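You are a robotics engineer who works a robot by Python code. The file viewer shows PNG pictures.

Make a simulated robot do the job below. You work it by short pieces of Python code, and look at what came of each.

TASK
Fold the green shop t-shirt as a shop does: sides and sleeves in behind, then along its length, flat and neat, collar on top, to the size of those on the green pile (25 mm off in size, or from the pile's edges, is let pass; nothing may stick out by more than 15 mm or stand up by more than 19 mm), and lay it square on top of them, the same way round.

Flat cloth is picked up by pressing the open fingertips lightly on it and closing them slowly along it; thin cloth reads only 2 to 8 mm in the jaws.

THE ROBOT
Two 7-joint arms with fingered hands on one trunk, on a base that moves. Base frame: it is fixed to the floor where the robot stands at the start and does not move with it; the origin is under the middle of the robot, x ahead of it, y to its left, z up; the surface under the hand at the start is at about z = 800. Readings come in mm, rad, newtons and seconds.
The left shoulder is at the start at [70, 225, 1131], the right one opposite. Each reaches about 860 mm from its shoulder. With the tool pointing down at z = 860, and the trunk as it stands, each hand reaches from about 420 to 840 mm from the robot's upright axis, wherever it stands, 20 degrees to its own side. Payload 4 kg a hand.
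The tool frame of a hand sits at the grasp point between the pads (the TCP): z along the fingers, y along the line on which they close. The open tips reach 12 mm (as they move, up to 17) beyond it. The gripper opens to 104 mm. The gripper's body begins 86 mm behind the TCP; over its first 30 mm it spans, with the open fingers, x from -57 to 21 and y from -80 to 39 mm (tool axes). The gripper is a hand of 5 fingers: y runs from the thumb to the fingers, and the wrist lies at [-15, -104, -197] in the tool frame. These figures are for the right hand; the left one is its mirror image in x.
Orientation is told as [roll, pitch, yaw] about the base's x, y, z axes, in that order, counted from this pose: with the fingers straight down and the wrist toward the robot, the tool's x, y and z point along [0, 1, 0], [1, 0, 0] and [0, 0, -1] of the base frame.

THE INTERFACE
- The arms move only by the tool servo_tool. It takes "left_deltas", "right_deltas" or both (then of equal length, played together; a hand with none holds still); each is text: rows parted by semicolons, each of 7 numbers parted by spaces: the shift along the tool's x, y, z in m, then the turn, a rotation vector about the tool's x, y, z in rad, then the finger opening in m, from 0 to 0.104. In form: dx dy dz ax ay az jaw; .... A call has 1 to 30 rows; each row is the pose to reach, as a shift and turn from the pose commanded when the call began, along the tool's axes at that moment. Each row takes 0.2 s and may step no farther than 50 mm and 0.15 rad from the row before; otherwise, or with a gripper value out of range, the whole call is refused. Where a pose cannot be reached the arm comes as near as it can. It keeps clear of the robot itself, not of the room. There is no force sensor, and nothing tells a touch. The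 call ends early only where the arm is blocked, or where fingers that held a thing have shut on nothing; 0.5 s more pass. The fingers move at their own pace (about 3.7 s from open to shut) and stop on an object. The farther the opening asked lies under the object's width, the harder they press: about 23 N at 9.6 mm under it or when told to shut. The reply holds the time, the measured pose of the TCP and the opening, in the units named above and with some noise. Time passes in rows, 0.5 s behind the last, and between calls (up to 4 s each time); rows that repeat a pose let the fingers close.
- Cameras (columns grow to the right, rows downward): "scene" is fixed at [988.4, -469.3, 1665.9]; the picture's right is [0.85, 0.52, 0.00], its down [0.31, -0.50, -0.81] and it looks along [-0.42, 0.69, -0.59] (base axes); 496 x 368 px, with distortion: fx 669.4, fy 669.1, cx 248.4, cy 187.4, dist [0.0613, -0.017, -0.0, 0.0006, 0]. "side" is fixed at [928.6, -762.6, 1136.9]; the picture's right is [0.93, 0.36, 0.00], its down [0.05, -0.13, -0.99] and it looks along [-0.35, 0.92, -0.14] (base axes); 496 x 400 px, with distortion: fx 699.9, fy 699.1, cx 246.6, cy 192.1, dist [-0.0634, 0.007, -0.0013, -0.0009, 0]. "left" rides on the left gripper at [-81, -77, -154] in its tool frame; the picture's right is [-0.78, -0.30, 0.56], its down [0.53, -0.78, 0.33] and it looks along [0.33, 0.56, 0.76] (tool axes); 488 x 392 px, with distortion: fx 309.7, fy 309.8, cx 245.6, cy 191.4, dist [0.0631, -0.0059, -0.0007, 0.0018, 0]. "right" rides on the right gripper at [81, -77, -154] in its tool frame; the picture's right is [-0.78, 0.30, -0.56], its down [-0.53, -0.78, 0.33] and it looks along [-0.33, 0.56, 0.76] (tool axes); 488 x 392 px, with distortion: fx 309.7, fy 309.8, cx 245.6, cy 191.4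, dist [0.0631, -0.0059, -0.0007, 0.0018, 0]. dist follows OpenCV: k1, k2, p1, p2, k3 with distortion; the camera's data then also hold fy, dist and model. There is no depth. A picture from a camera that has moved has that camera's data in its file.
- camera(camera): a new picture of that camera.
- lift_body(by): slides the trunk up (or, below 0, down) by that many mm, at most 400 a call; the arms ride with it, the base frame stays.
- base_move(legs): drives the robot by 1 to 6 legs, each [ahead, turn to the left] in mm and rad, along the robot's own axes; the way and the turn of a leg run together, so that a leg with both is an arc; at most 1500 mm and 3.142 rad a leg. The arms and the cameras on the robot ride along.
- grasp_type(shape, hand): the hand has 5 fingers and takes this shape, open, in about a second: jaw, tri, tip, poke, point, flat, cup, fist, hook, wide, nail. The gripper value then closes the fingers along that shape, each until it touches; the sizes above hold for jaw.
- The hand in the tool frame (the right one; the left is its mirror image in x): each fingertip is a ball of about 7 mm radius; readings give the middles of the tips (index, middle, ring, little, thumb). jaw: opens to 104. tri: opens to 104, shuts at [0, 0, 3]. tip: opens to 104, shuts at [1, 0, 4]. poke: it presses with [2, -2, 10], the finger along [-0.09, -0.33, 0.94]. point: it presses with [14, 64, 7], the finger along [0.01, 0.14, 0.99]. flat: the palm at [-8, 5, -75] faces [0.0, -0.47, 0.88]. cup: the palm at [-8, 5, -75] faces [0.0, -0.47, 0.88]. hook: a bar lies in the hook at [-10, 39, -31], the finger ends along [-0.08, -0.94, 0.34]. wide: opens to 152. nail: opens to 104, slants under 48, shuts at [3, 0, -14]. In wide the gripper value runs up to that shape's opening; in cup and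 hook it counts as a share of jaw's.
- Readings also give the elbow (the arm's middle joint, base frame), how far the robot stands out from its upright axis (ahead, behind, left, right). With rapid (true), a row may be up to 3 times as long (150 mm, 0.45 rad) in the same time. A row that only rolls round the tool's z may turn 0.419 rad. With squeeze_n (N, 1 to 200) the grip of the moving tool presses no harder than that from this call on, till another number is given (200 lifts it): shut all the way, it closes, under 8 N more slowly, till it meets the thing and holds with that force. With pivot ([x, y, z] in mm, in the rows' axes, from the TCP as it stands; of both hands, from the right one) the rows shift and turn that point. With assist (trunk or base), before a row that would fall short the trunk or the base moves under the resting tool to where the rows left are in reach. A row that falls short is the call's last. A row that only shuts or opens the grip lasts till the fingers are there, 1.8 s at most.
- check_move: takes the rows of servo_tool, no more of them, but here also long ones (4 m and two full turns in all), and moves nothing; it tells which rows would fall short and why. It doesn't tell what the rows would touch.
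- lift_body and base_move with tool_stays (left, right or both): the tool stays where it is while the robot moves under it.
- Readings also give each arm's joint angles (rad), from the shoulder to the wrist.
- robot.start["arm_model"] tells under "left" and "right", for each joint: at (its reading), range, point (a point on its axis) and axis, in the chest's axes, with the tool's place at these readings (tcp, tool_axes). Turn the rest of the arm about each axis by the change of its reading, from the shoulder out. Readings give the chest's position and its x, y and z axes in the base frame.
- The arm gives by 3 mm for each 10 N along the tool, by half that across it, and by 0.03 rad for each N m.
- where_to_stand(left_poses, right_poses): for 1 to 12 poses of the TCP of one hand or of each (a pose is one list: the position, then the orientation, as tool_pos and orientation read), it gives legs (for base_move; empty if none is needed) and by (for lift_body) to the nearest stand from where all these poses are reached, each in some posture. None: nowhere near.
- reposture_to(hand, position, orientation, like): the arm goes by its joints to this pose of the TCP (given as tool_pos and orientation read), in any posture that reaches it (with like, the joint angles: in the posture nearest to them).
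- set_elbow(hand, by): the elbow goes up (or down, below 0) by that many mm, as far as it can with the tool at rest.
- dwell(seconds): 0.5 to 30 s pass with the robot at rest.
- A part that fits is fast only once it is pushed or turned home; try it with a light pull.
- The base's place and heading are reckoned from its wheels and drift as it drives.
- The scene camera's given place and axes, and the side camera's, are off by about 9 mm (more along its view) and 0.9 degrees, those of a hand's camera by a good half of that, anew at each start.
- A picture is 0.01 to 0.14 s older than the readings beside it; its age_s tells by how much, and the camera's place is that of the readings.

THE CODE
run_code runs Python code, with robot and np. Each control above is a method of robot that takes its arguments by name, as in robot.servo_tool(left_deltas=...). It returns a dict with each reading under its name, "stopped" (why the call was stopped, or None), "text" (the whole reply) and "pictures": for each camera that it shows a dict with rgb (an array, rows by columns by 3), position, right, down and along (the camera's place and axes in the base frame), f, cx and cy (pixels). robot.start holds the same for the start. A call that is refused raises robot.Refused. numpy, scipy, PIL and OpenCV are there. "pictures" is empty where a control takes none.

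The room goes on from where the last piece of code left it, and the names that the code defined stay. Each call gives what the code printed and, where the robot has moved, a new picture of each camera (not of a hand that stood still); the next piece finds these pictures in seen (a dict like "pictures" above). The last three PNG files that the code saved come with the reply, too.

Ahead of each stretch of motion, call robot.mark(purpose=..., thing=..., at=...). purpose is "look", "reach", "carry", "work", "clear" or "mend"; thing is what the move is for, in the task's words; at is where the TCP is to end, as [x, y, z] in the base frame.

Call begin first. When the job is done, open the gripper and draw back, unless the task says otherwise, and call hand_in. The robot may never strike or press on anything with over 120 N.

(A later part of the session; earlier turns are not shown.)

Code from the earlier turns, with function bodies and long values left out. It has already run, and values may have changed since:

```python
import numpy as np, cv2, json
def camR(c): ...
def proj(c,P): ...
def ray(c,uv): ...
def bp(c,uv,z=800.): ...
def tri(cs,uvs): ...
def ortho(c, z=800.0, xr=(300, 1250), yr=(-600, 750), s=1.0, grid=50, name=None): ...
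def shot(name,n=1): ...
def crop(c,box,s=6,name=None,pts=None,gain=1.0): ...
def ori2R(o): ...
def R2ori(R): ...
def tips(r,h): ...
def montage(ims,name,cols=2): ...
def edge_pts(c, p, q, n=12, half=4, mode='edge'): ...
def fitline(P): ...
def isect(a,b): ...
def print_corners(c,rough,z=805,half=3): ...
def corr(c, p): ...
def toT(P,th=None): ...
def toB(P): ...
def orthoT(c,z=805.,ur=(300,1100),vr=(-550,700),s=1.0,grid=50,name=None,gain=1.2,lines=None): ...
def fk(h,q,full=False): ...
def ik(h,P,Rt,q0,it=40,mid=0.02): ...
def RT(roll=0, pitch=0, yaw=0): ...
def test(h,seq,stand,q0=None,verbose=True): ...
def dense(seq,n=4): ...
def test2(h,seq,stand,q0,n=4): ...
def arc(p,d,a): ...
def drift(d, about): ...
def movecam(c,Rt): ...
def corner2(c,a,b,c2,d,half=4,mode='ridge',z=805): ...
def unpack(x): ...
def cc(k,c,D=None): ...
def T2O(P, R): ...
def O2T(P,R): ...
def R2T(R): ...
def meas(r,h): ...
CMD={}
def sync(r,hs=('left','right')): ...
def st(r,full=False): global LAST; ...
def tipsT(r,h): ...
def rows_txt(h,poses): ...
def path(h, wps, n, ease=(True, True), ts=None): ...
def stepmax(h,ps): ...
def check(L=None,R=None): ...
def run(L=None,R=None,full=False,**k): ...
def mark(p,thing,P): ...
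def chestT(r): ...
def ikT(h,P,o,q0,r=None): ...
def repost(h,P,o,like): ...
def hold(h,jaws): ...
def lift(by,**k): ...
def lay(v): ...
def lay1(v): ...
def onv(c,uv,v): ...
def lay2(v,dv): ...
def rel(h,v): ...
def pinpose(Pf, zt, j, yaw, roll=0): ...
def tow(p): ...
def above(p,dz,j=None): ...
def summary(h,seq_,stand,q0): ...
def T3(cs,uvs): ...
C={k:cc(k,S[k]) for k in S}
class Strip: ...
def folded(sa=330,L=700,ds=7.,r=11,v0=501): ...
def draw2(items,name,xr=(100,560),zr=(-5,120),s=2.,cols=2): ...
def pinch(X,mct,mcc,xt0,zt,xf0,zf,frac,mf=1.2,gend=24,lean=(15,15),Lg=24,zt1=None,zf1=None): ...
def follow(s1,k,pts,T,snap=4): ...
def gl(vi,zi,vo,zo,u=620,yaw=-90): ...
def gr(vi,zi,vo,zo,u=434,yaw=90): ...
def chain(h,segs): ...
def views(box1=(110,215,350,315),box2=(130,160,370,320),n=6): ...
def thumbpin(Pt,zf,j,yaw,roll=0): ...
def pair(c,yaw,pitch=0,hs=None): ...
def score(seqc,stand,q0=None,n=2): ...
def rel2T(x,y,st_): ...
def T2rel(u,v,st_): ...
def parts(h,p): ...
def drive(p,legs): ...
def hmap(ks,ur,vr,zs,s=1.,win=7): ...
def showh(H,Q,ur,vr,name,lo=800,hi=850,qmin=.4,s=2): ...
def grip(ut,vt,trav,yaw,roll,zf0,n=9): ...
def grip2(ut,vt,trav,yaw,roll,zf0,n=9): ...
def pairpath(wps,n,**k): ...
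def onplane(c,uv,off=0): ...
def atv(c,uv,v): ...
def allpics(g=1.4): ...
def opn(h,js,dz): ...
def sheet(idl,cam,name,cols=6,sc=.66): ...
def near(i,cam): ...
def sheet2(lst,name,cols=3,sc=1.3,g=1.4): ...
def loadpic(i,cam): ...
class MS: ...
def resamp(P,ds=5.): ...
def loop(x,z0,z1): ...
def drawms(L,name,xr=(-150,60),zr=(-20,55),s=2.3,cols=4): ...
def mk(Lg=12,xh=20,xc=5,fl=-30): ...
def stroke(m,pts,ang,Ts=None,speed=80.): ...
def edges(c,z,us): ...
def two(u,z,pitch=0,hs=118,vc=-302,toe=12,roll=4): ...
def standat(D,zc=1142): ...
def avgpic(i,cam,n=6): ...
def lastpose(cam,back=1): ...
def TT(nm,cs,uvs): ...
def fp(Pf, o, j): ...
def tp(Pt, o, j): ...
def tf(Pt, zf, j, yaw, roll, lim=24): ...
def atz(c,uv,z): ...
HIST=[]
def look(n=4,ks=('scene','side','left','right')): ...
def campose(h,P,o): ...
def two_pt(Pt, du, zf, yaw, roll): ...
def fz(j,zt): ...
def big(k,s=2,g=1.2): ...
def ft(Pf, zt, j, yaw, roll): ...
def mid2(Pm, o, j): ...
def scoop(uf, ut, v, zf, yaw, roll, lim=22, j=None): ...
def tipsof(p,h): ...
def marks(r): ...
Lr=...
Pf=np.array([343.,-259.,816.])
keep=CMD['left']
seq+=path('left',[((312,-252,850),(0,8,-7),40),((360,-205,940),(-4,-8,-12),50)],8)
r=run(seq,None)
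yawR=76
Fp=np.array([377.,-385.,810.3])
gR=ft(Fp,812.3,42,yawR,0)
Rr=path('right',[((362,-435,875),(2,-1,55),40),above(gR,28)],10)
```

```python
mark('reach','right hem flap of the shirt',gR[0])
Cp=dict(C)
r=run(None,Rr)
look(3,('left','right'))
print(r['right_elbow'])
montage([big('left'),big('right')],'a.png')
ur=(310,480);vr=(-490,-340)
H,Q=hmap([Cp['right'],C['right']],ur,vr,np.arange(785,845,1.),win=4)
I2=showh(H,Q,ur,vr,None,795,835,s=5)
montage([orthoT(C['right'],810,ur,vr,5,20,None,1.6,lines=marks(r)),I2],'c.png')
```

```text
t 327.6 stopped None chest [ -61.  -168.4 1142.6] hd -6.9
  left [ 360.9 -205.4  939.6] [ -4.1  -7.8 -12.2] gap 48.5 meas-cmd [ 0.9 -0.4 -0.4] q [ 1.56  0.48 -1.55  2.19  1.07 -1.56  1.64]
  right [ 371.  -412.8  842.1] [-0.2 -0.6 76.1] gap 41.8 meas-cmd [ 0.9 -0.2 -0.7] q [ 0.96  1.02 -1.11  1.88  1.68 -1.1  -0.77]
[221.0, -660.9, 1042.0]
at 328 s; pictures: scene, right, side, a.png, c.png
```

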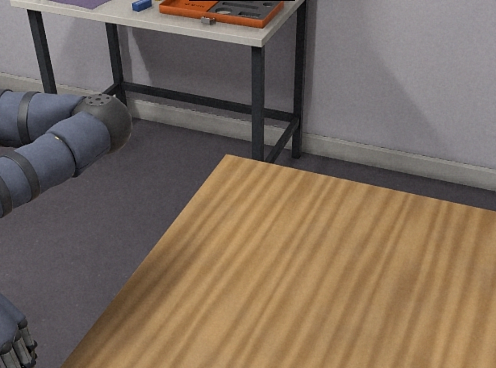

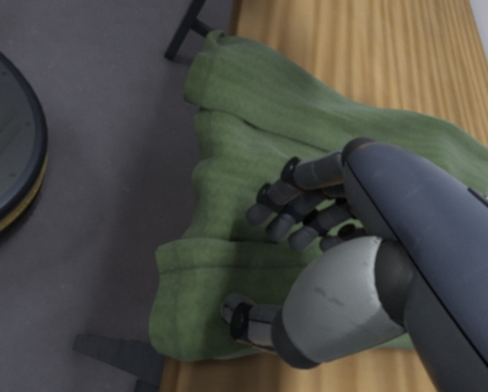

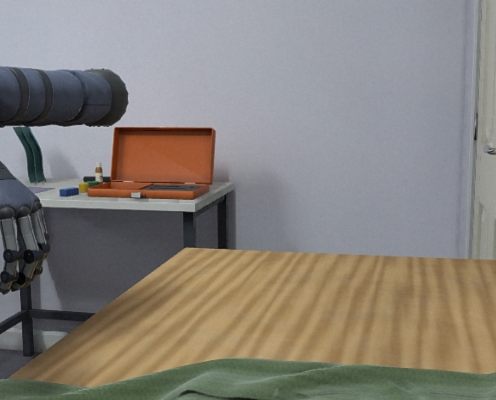

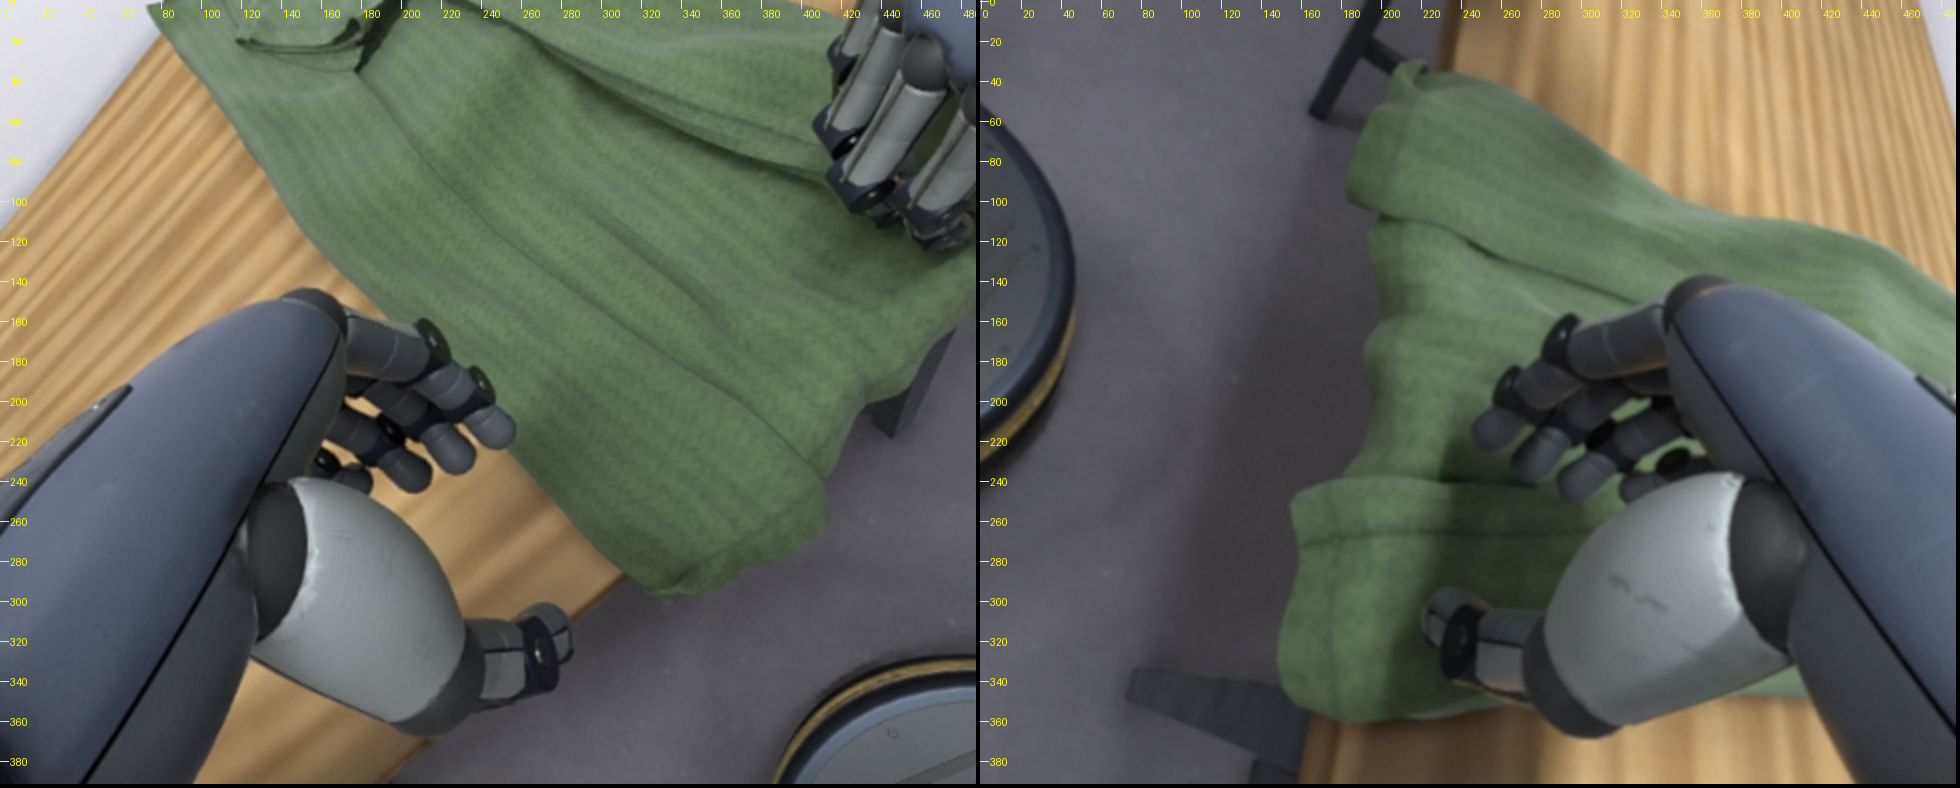

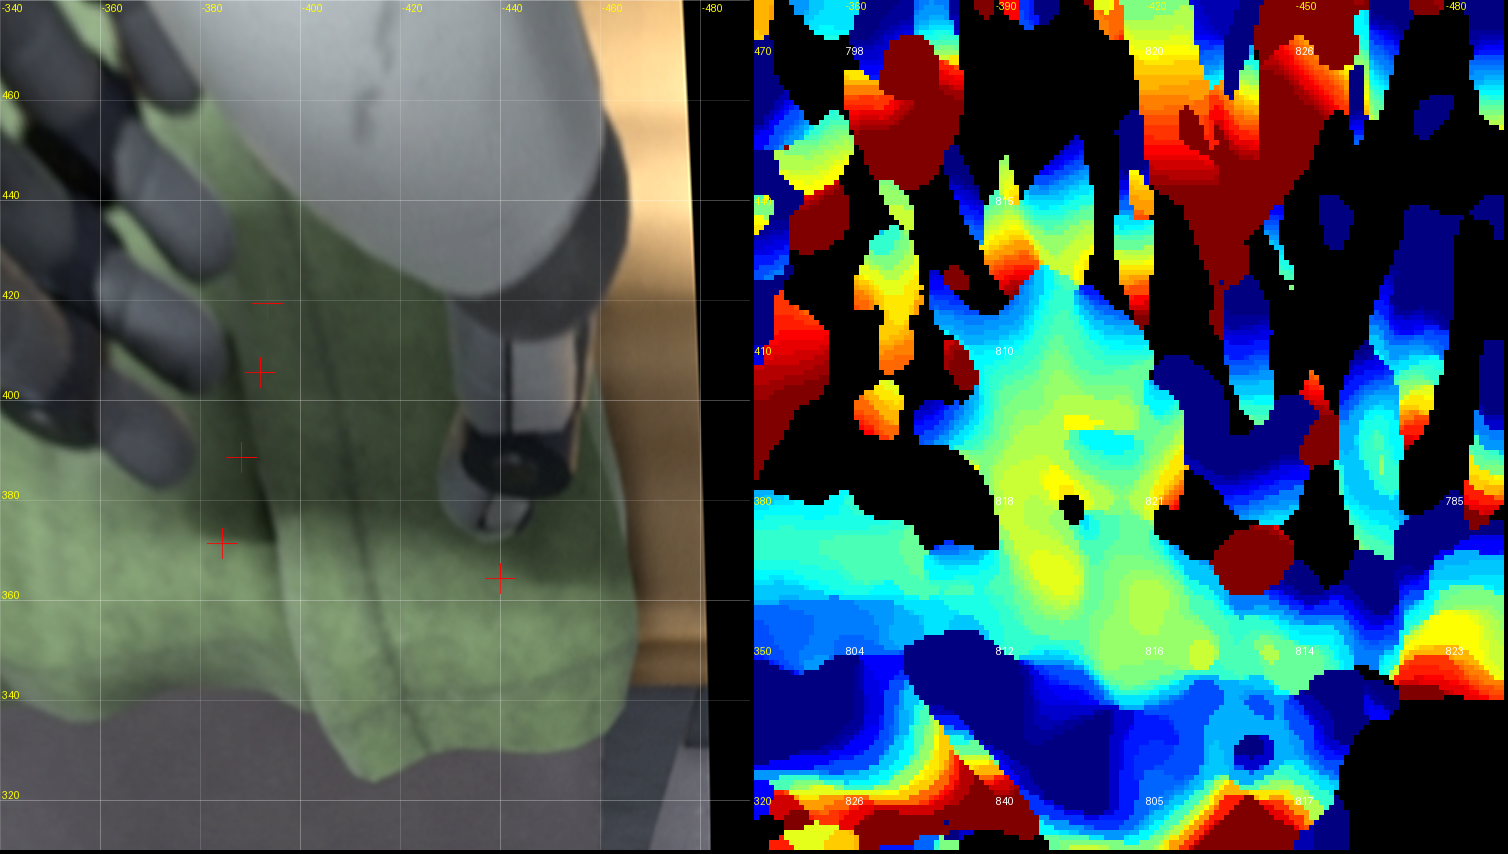

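```python
yawR=88
Fp=np.array([373.,-380.,810.6])
gR=ft(Fp,812.8,46,yawR,0)
Rr=path('right',[above(gR,14),above(gR,0)],5)
Rr+=[ft(Fp,812.8,j,yawR,0) for j in (41,36,31,26,21,17)]
r=run(None,Rr)
look(3,('left','right'))
print(tipsT(r,'right').round(1))
montage([crop(C['left'],(340,50,488,190),6,gain=1.6),crop(C['right'],(130,190,320,370),5,gain=1.6)],'a.png')
```

```text
t 330.3 stopped None chest [ -61.1 -168.4 1142.6] hd -6.9
  left [ 360.8 -205.3  939.6] [ -4.1  -7.8 -12.2] gap 48.5 meas-cmd [ 0.8 -0.3 -0.4] q [ 1.56  0.48 -1.55  2.19  1.07 -1.56  1.64]
  right [ 373.2 -396.   814.9] [ 0.1 -1.3 87.8] gap 17.4 meas-cmd [ 0.7 -0.1 -0.3] q [ 0.94  0.92 -1.14  1.78  1.7  -1.19 -0.98]
[[ 367.7 -382.5  811.6]
 [ 384.5 -382.6  811.8]
 [ 401.7 -385.5  813.6]
 [ 416.8 -383.1  826.6]
 [ 372.  -403.2  815.7]]
at 331 s; pictures: scene, right, side, a.png
```

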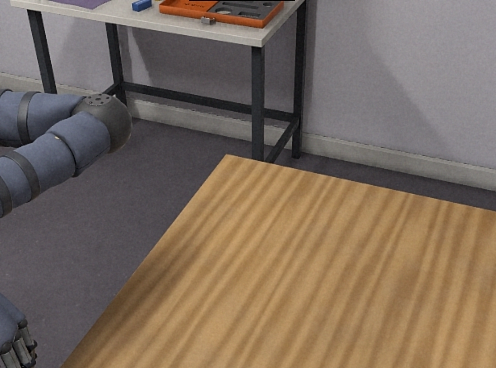

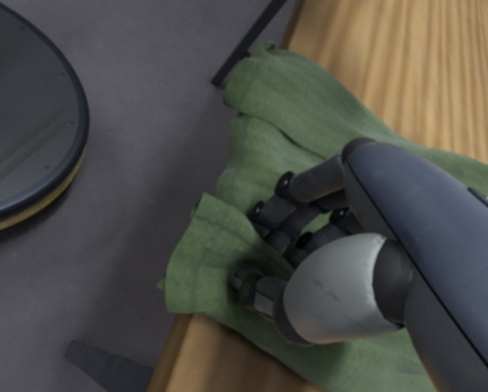

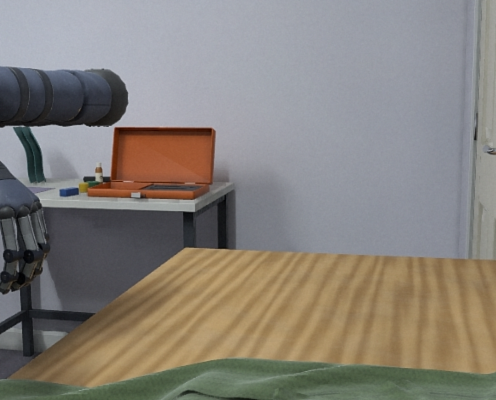

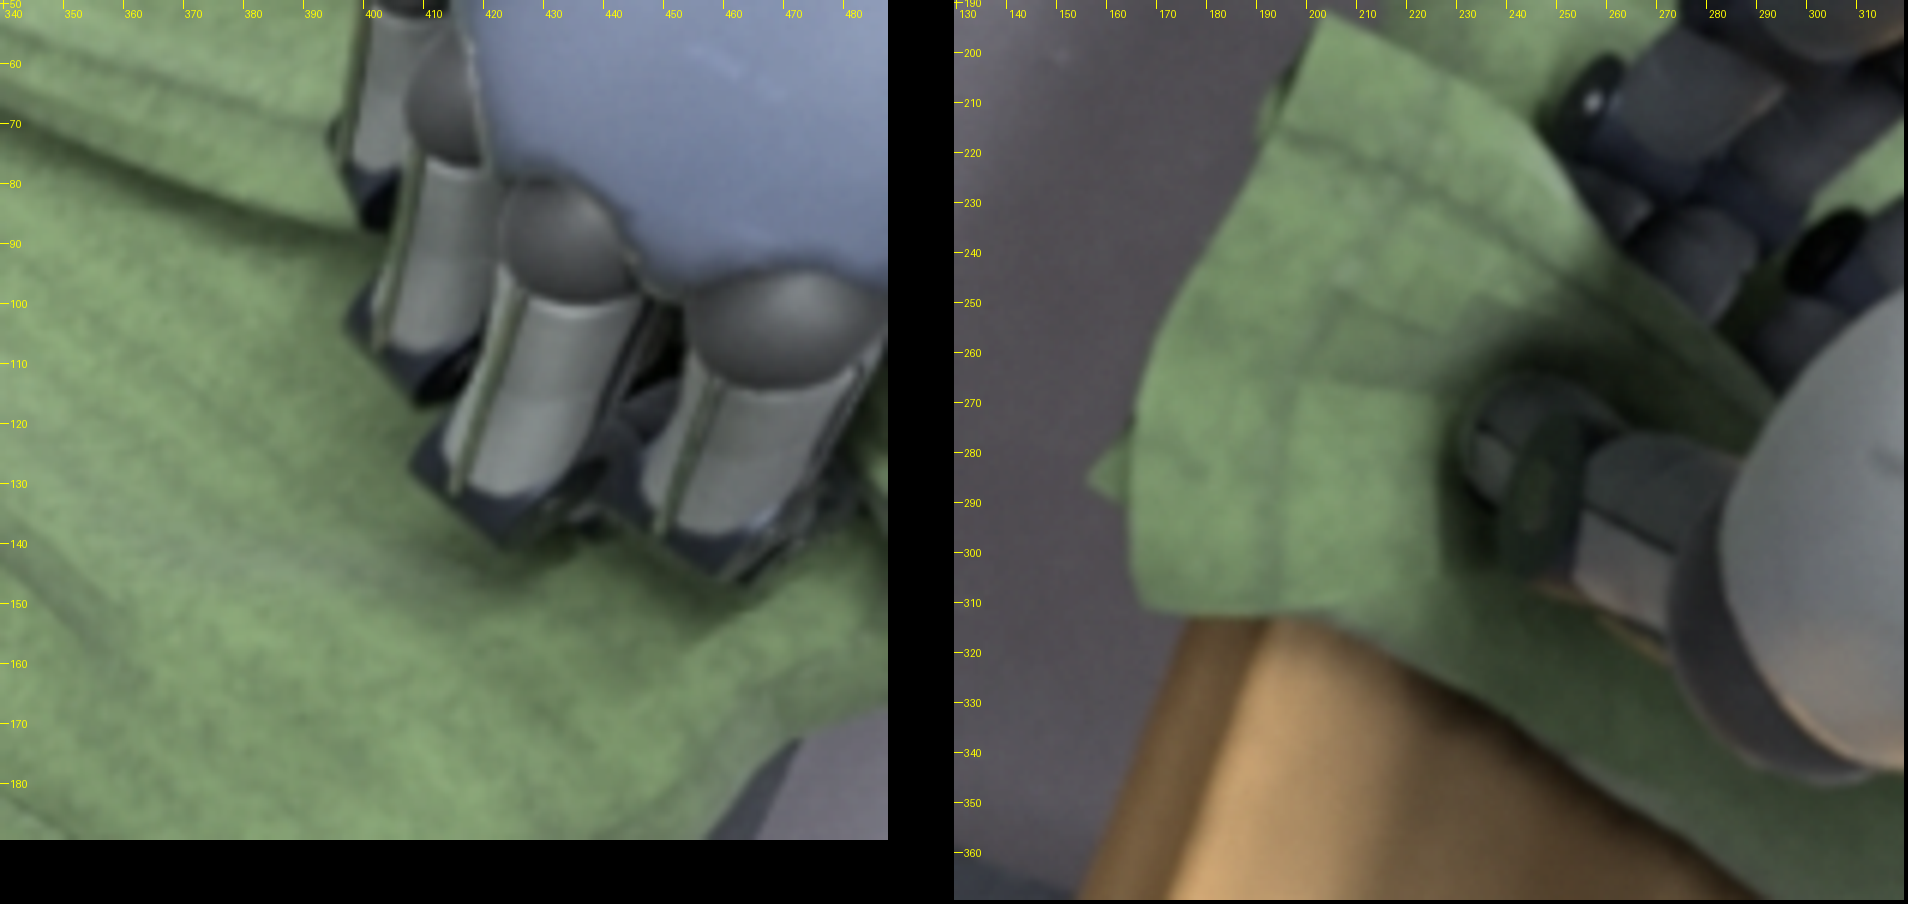

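```python
ur=(300,480);vr=(-490,-330)
montage([orthoT(HIST[-2]['right'],808,ur,vr,5,20,None,1.6),orthoT(C['right'],808,ur,vr,5,20,None,1.6,lines=marks(r))],'c.png')
montage([big('left',2,1.4),big('right',2,1.4)],'a.png')
```

```text
at 331 s; pictures: c.png, a.png
```

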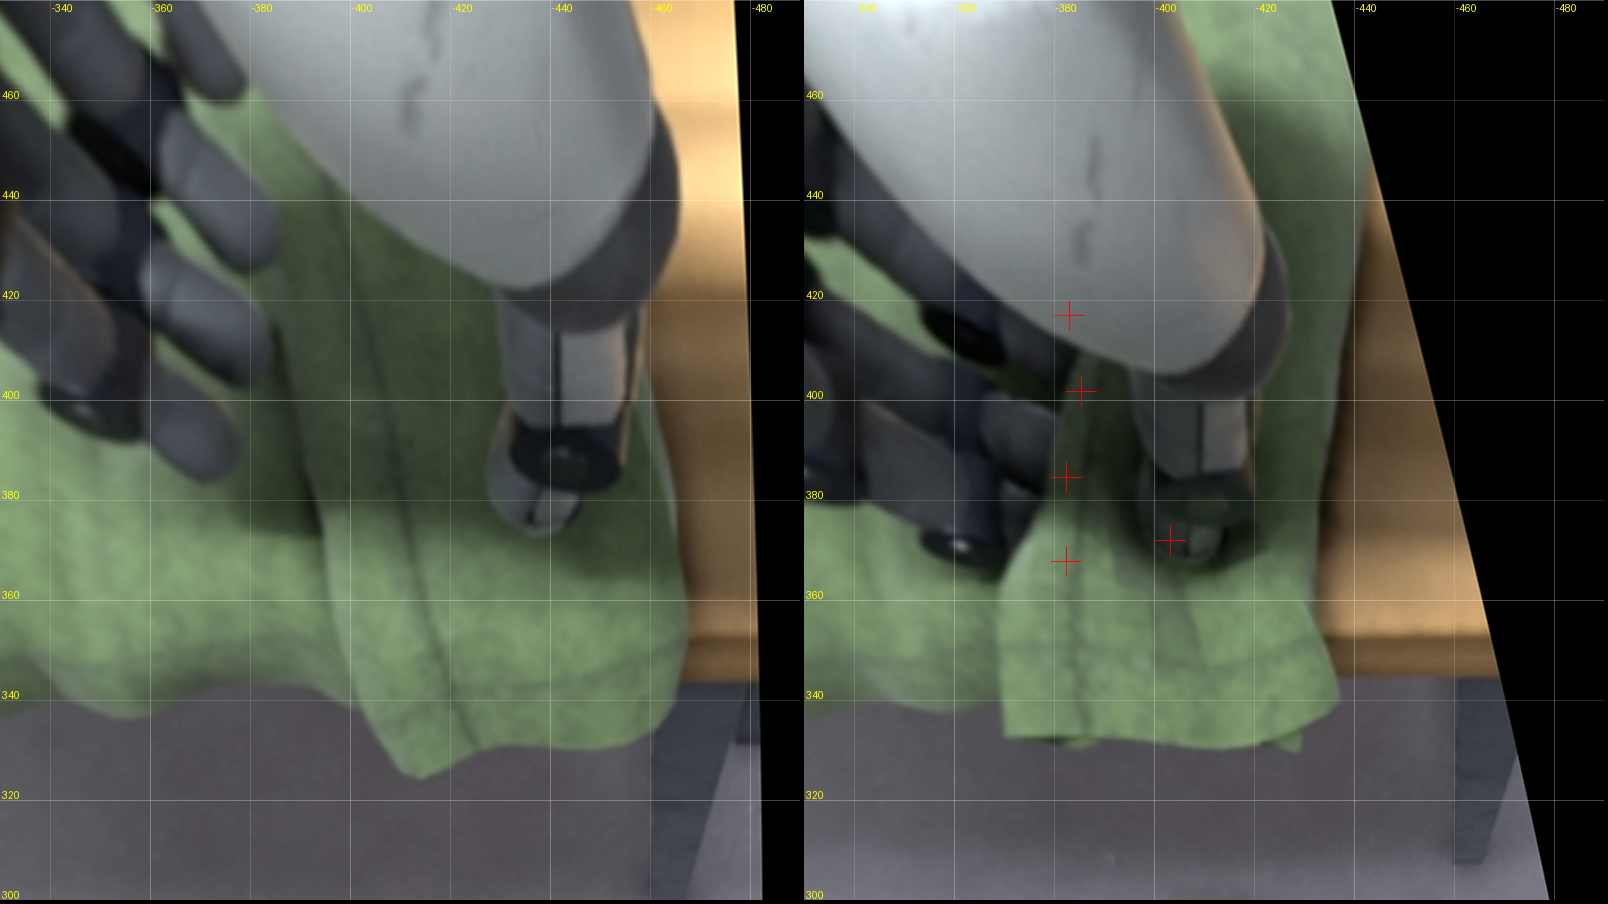

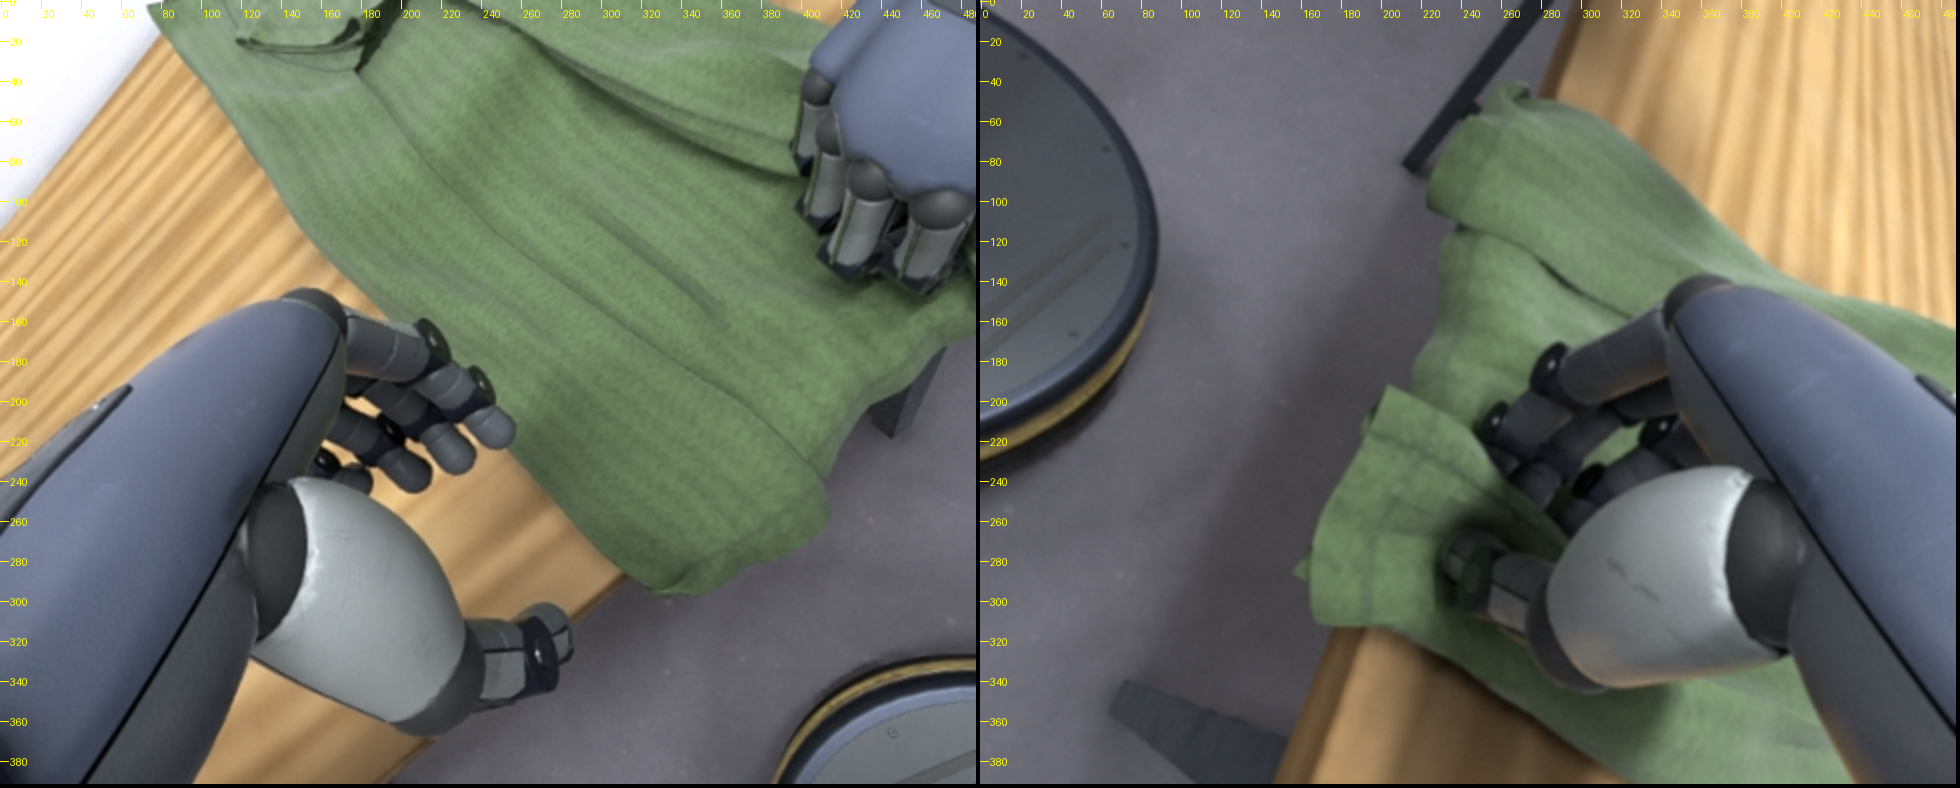

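```python
mark('mend','right hem flap of the shirt',gR[0])
Fp=np.array([373.,-380.,809.6])
Rr=[ft(Fp,812.6,j,yawR,0) for j in (22,27,32,37,42,46)]
r=run(None,Rr)
look(3,('left','right'))
print(tipsT(r,'right').round(1))
montage([orthoT(HIST[-3]['right'],808,ur,vr,5,20,None,1.6),orthoT(C['right'],808,ur,vr,5,20,None,1.6,lines=marks(r))],'c.png')
montage([big('left',2,1.4),big('right',2,1.4)],'a.png')
```

```text
t 332.9 stopped None chest [ -61.4 -168.4 1142.6] hd -6.9
  left [ 360.6 -205.3  939.7] [ -4.1  -7.8 -12.2] gap 48.5 meas-cmd [ 0.6 -0.3 -0.3] q [ 1.56  0.48 -1.55  2.19  1.07 -1.56  1.64]
  right [ 372.4 -410.3  815.5] [ 0.  -1.4 87.9] gap 48.8 meas-cmd [0.4 0.  0.9] q [ 0.94  0.94 -1.12  1.77  1.72 -1.2  -1.01]
[[ 366.8 -378.8  810.6]
 [ 384.  -379.7  810.3]
 [ 401.4 -384.2  815.2]
 [ 415.6 -382.4  826.3]
 [ 370.8 -439.8  813.4]]
at 334 s; pictures: scene, right, side, c.png, a.png
```

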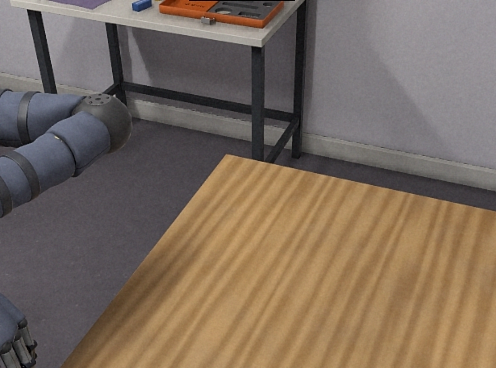

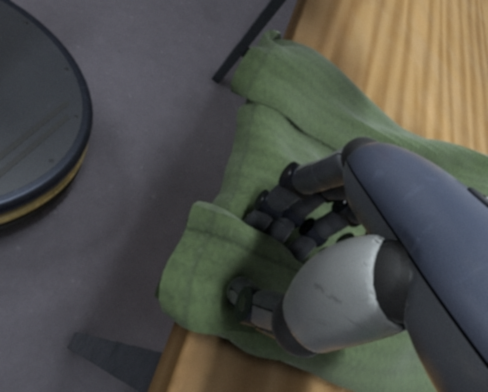

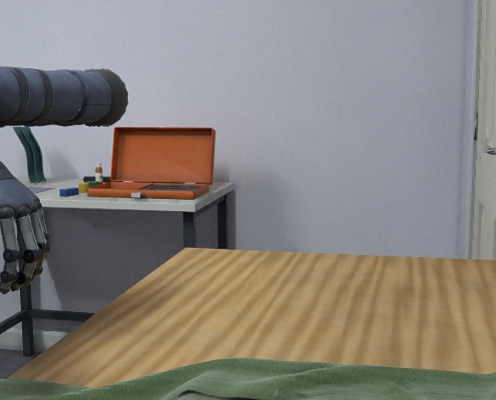

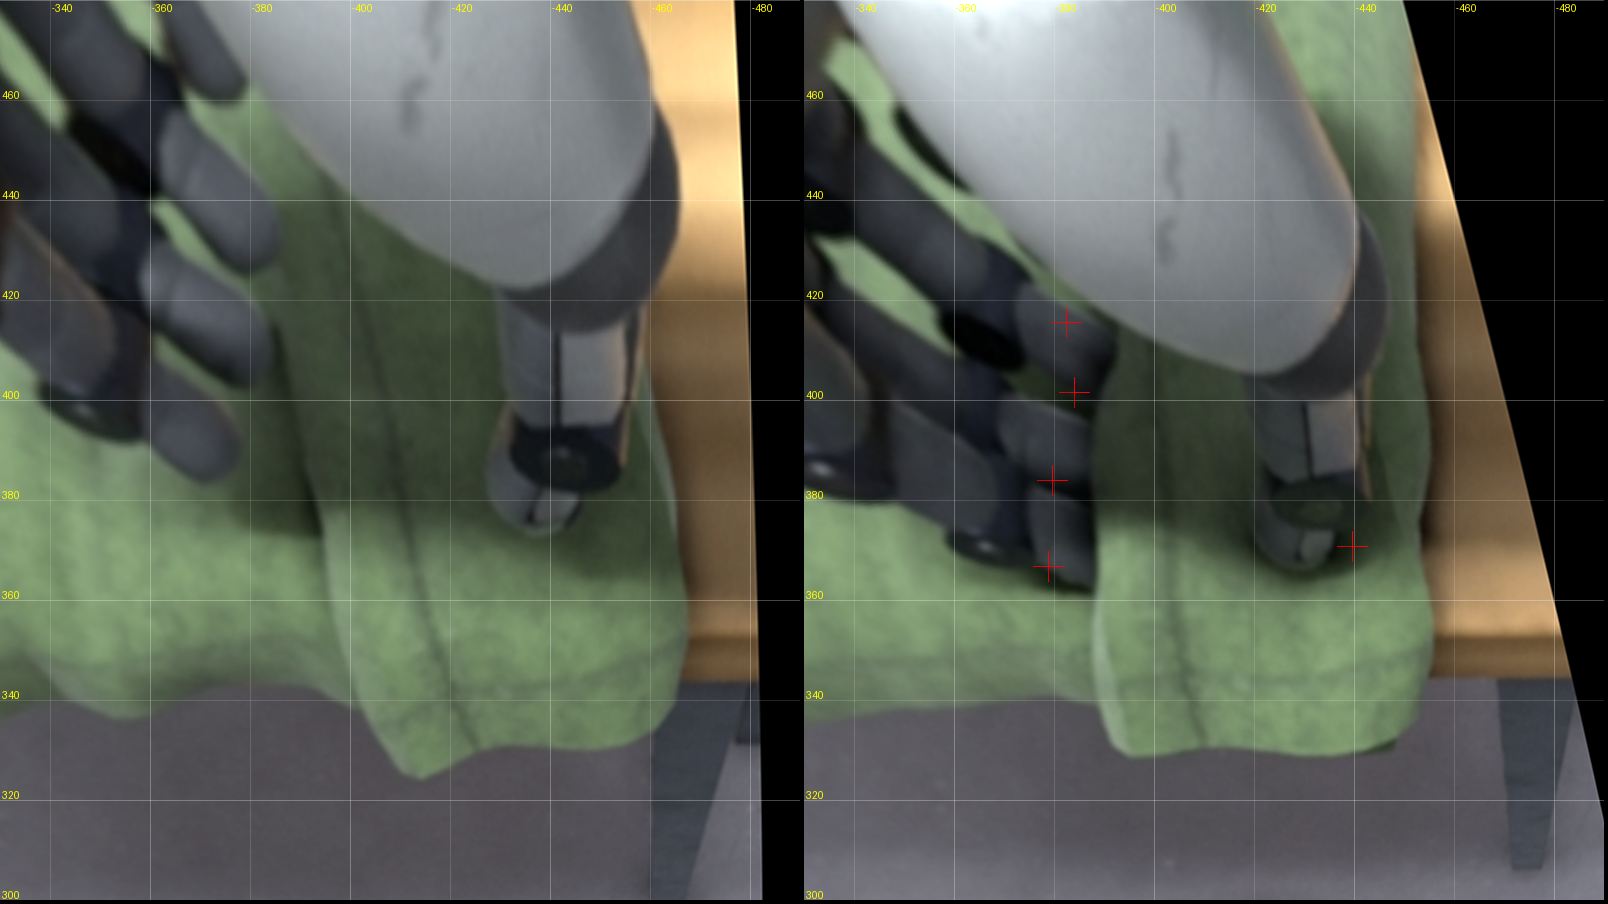

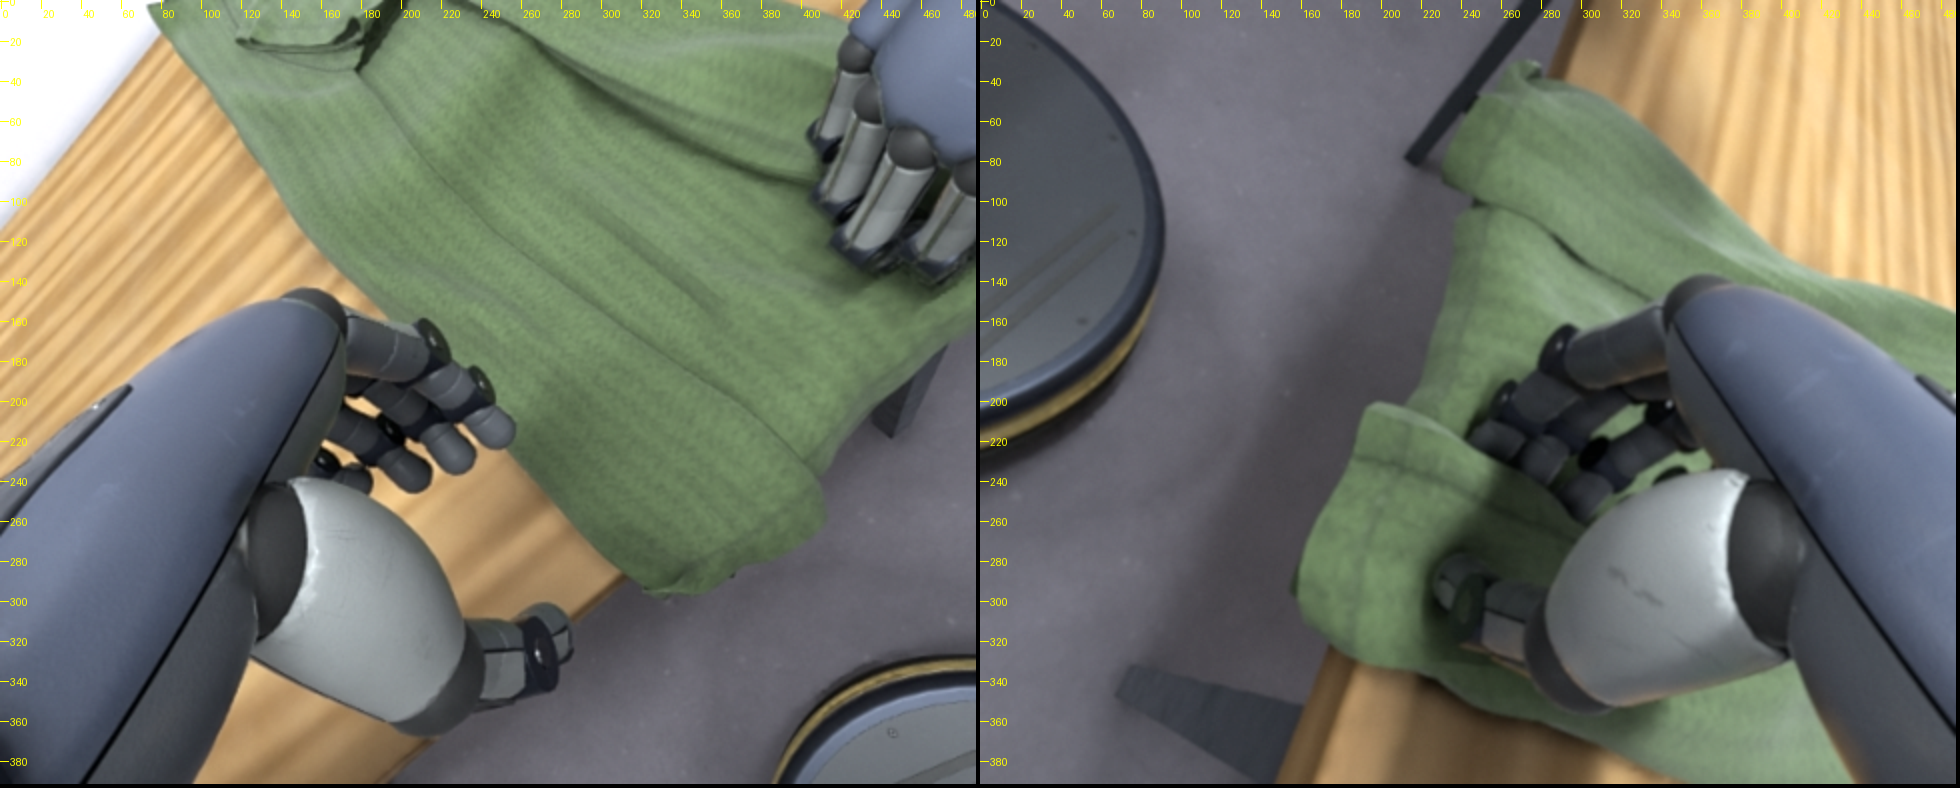

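```python
Fp=np.array([373.,-380.,809.8])
Rr=[ft(Fp,815.5,46,yawR,0),ft(Fp,817.3,46,yawR,0)]+[ft(Fp,817.3,j,yawR,0) for j in (41,36,31,26,21,17)]
r=run(None,Rr)
look(3,('left','right'))
print(tipsT(r,'right').round(1))
montage([orthoT(HIST[-2]['right'],808,ur,vr,5,20,None,1.6),orthoT(C['right'],808,ur,vr,5,20,None,1.6,lines=marks(r))],'c.png')
montage([crop(C['left'],(340,50,488,190),6,gain=1.6),crop(C['right'],(130,190,320,370),5,gain=1.8)],'a.png')
```

```text
t 335.9 stopped None chest [ -61.1 -168.4 1142.6] hd -6.9
  left [ 360.8 -205.3  939.6] [ -4.1  -7.8 -12.2] gap 48.5 meas-cmd [ 0.8 -0.3 -0.4] q [ 1.56  0.48 -1.55  2.19  1.07 -1.56  1.64]
  right [ 373.6 -394.9  816.9] [  0.1 -10.6  88.2] gap 16.3 meas-cmd [ 1.2 -0.  -0.1] q [ 1.02  0.86 -1.19  1.82  1.55 -1.28 -0.83]
[[ 367.3 -382.6  811.6]
 [ 385.  -382.   811.4]
 [ 401.9 -382.9  814.5]
 [ 415.8 -379.1  825.3]
 [ 373.  -401.   817.7]]
at 336 s; pictures: scene, right, side, c.png, a.png
```

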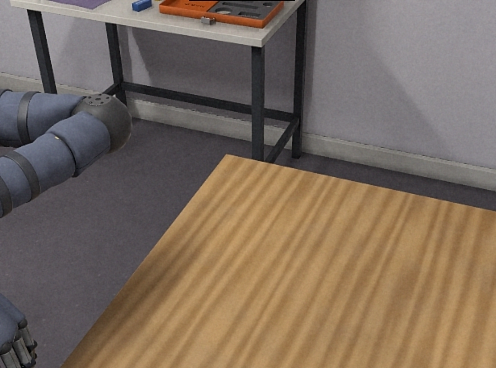

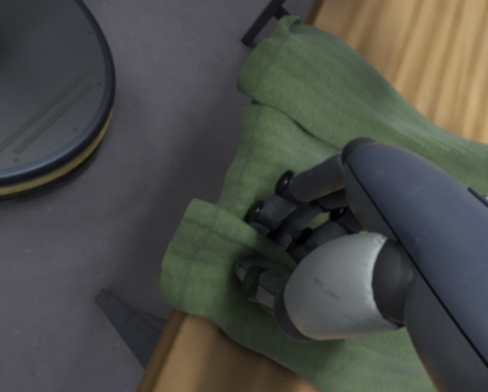

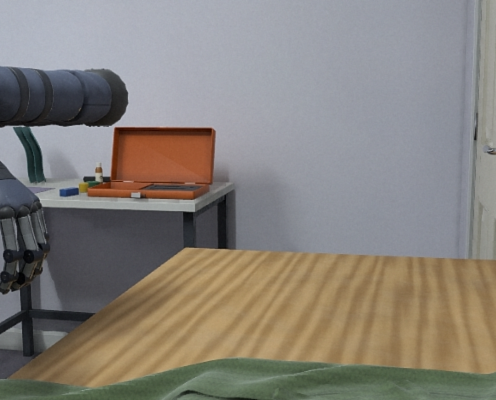

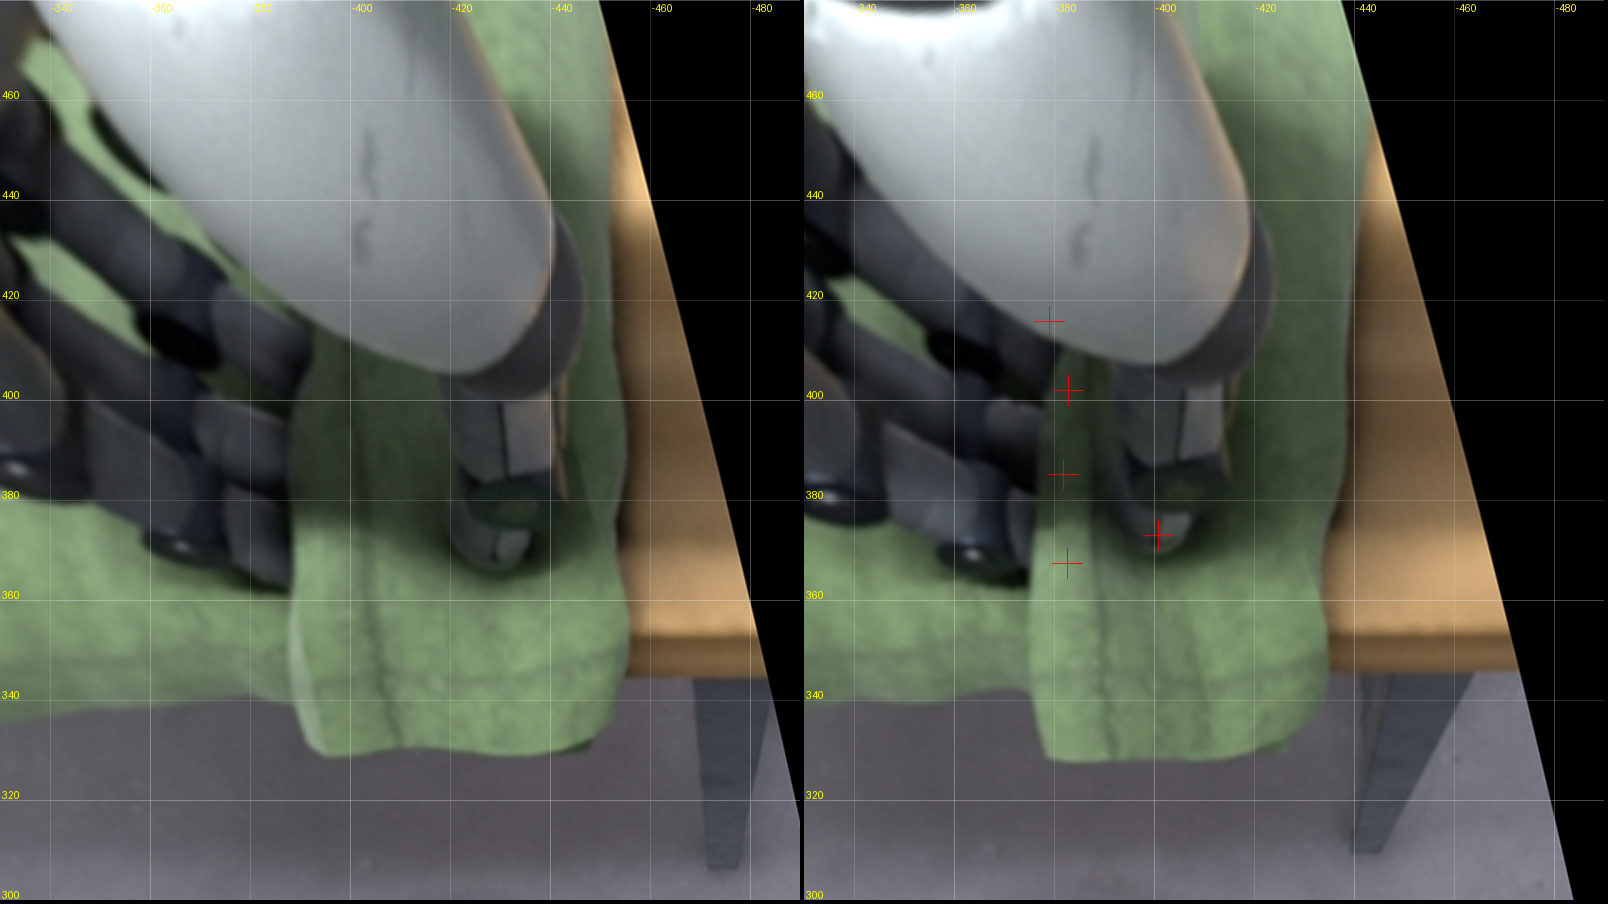

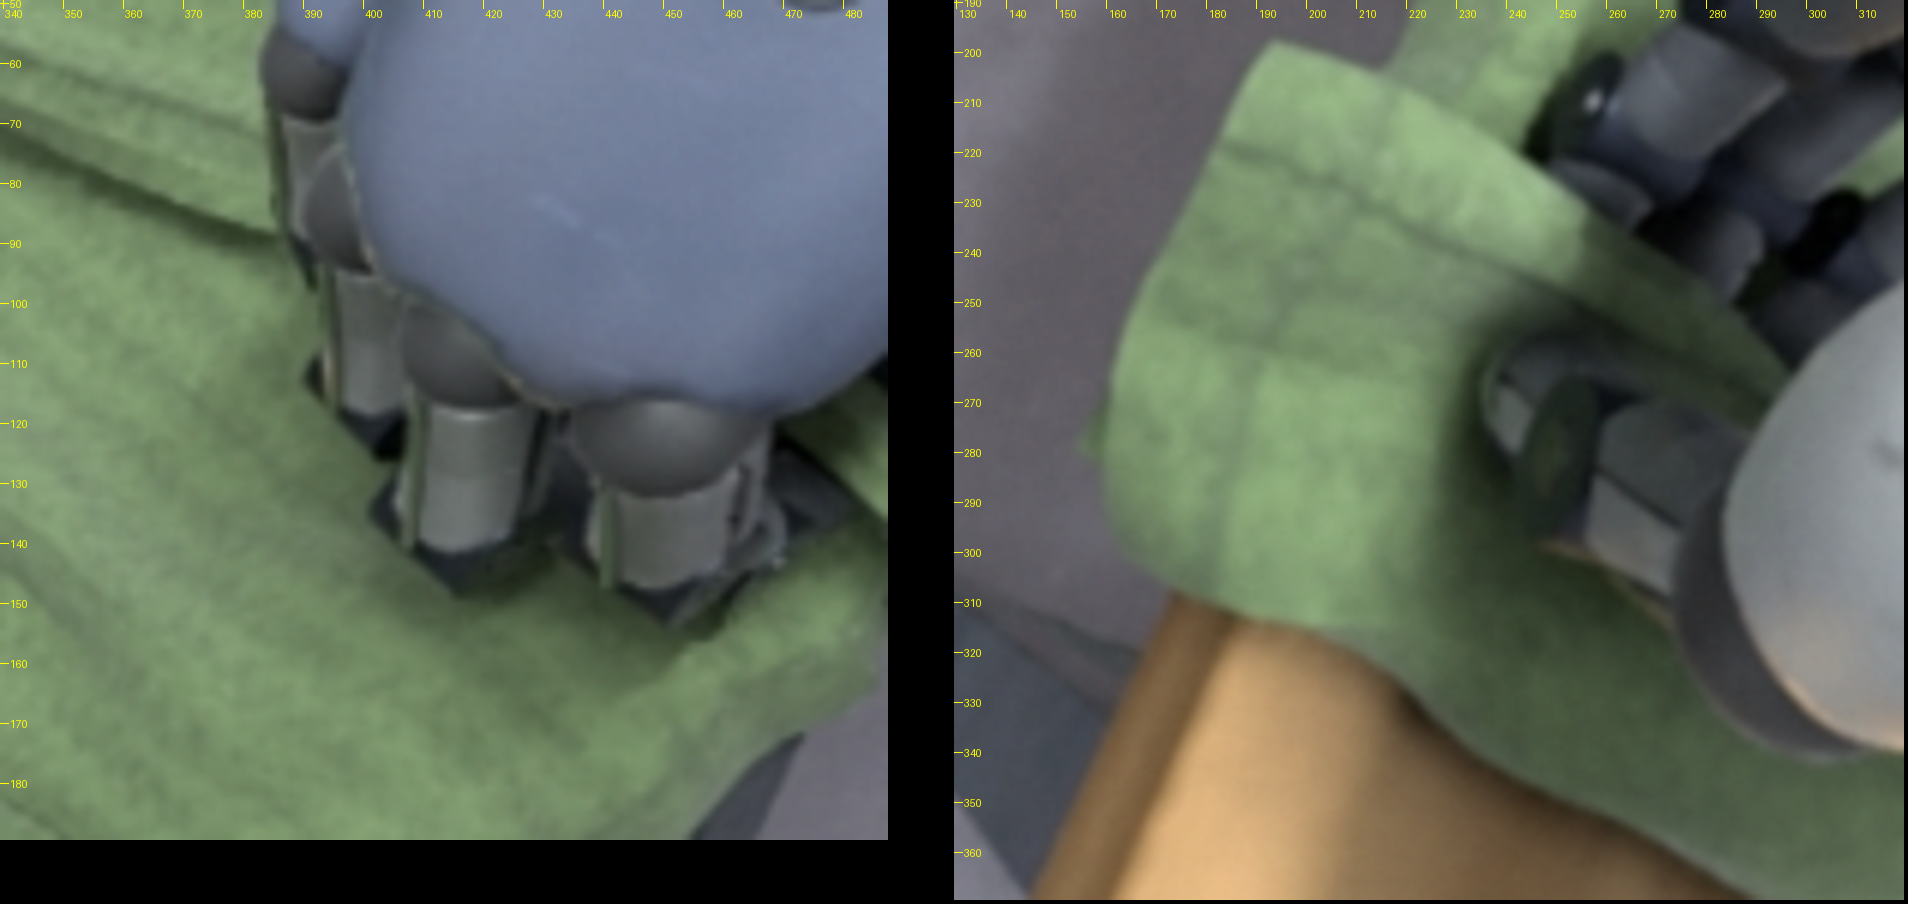

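```python
P,Rm,_=CMD['right']; o=R2T(Rm)
Rr=[(P+[0,1.5,2],Rm,10.),(P+[0,3,4],Rm,0.),(P+[0,4,5],Rm,0.),(P+[0,4,5],Rm,0.),(P+[0,4,5],Rm,0.)]
r=run(None,Rr); T=np.array(r['right_fingertips']); print(T, np.linalg.norm(T[0]-T[4]))
Rr=path('right',[(P+[0,0,32],(0,-8,88),0)],4)
r=run(None,Rr); T=np.array(r['right_fingertips']); print(T, np.linalg.norm(T[0]-T[4]))
look(3,('left','right'))
montage([orthoT(C['right'],808,ur,vr,5,20,None,1.6,lines=marks(r))],'c.png',1)
montage([crop(C['left'],(300,20,488,190),5,gain=1.6),crop(C['right'],(130,170,320,370),5,gain=1.8)],'a.png')
```

```text
t 337.2 stopped None chest [ -61.  -168.5 1142.6] hd -6.9
  left [ 360.9 -205.4  939.6] [ -4.1  -7.8 -12.2] gap 48.5 meas-cmd [ 0.9 -0.4 -0.4] q [ 1.56  0.48 -1.55  2.19  1.07 -1.56  1.64]
  right [ 373.5 -390.9  821.5] [ -0.1 -11.   88.1] gap 10.4 meas-cmd [ 1.   0.  -0.5] q [ 1.02  0.85 -1.19  1.83  1.54 -1.29 -0.8 ]
[[  6.7  11.8   2.3]
 [-10.8  11.    2.8]
 [-28.    9.6   0.8]
 [-42.2  10.  -12.1]
 [  0.6  -6.1   0.9]] 18.962594759156772
t 338.4 stopped None chest [ -61.  -168.5 1143.5] hd -6.9
  left [ 360.9 -205.4  939.5] [ -4.1  -7.9 -12.2] gap 48.5 meas-cmd [ 0.9 -0.4 -0.5] q [ 1.56  0.48 -1.55  2.19  1.06 -1.55  1.64]
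  right [ 373.7 -395.3  848.1] [ 0.  -8.1 88.2] gap 9.6 meas-cmd [ 1.2 -0.4 -0.9] q [ 1.06  0.89 -1.17  1.84  1.63 -1.29 -0.83]
[[  6.7  11.8   2.3]
 [-10.8  11.    2.8]
 [-28.3   7.9  -0.5]
 [-42.2  10.  -12.1]
 [  0.6  -6.1   0.9]] 18.962594759156772
at 339 s; pictures: scene, right, side, c.png, a.png
```

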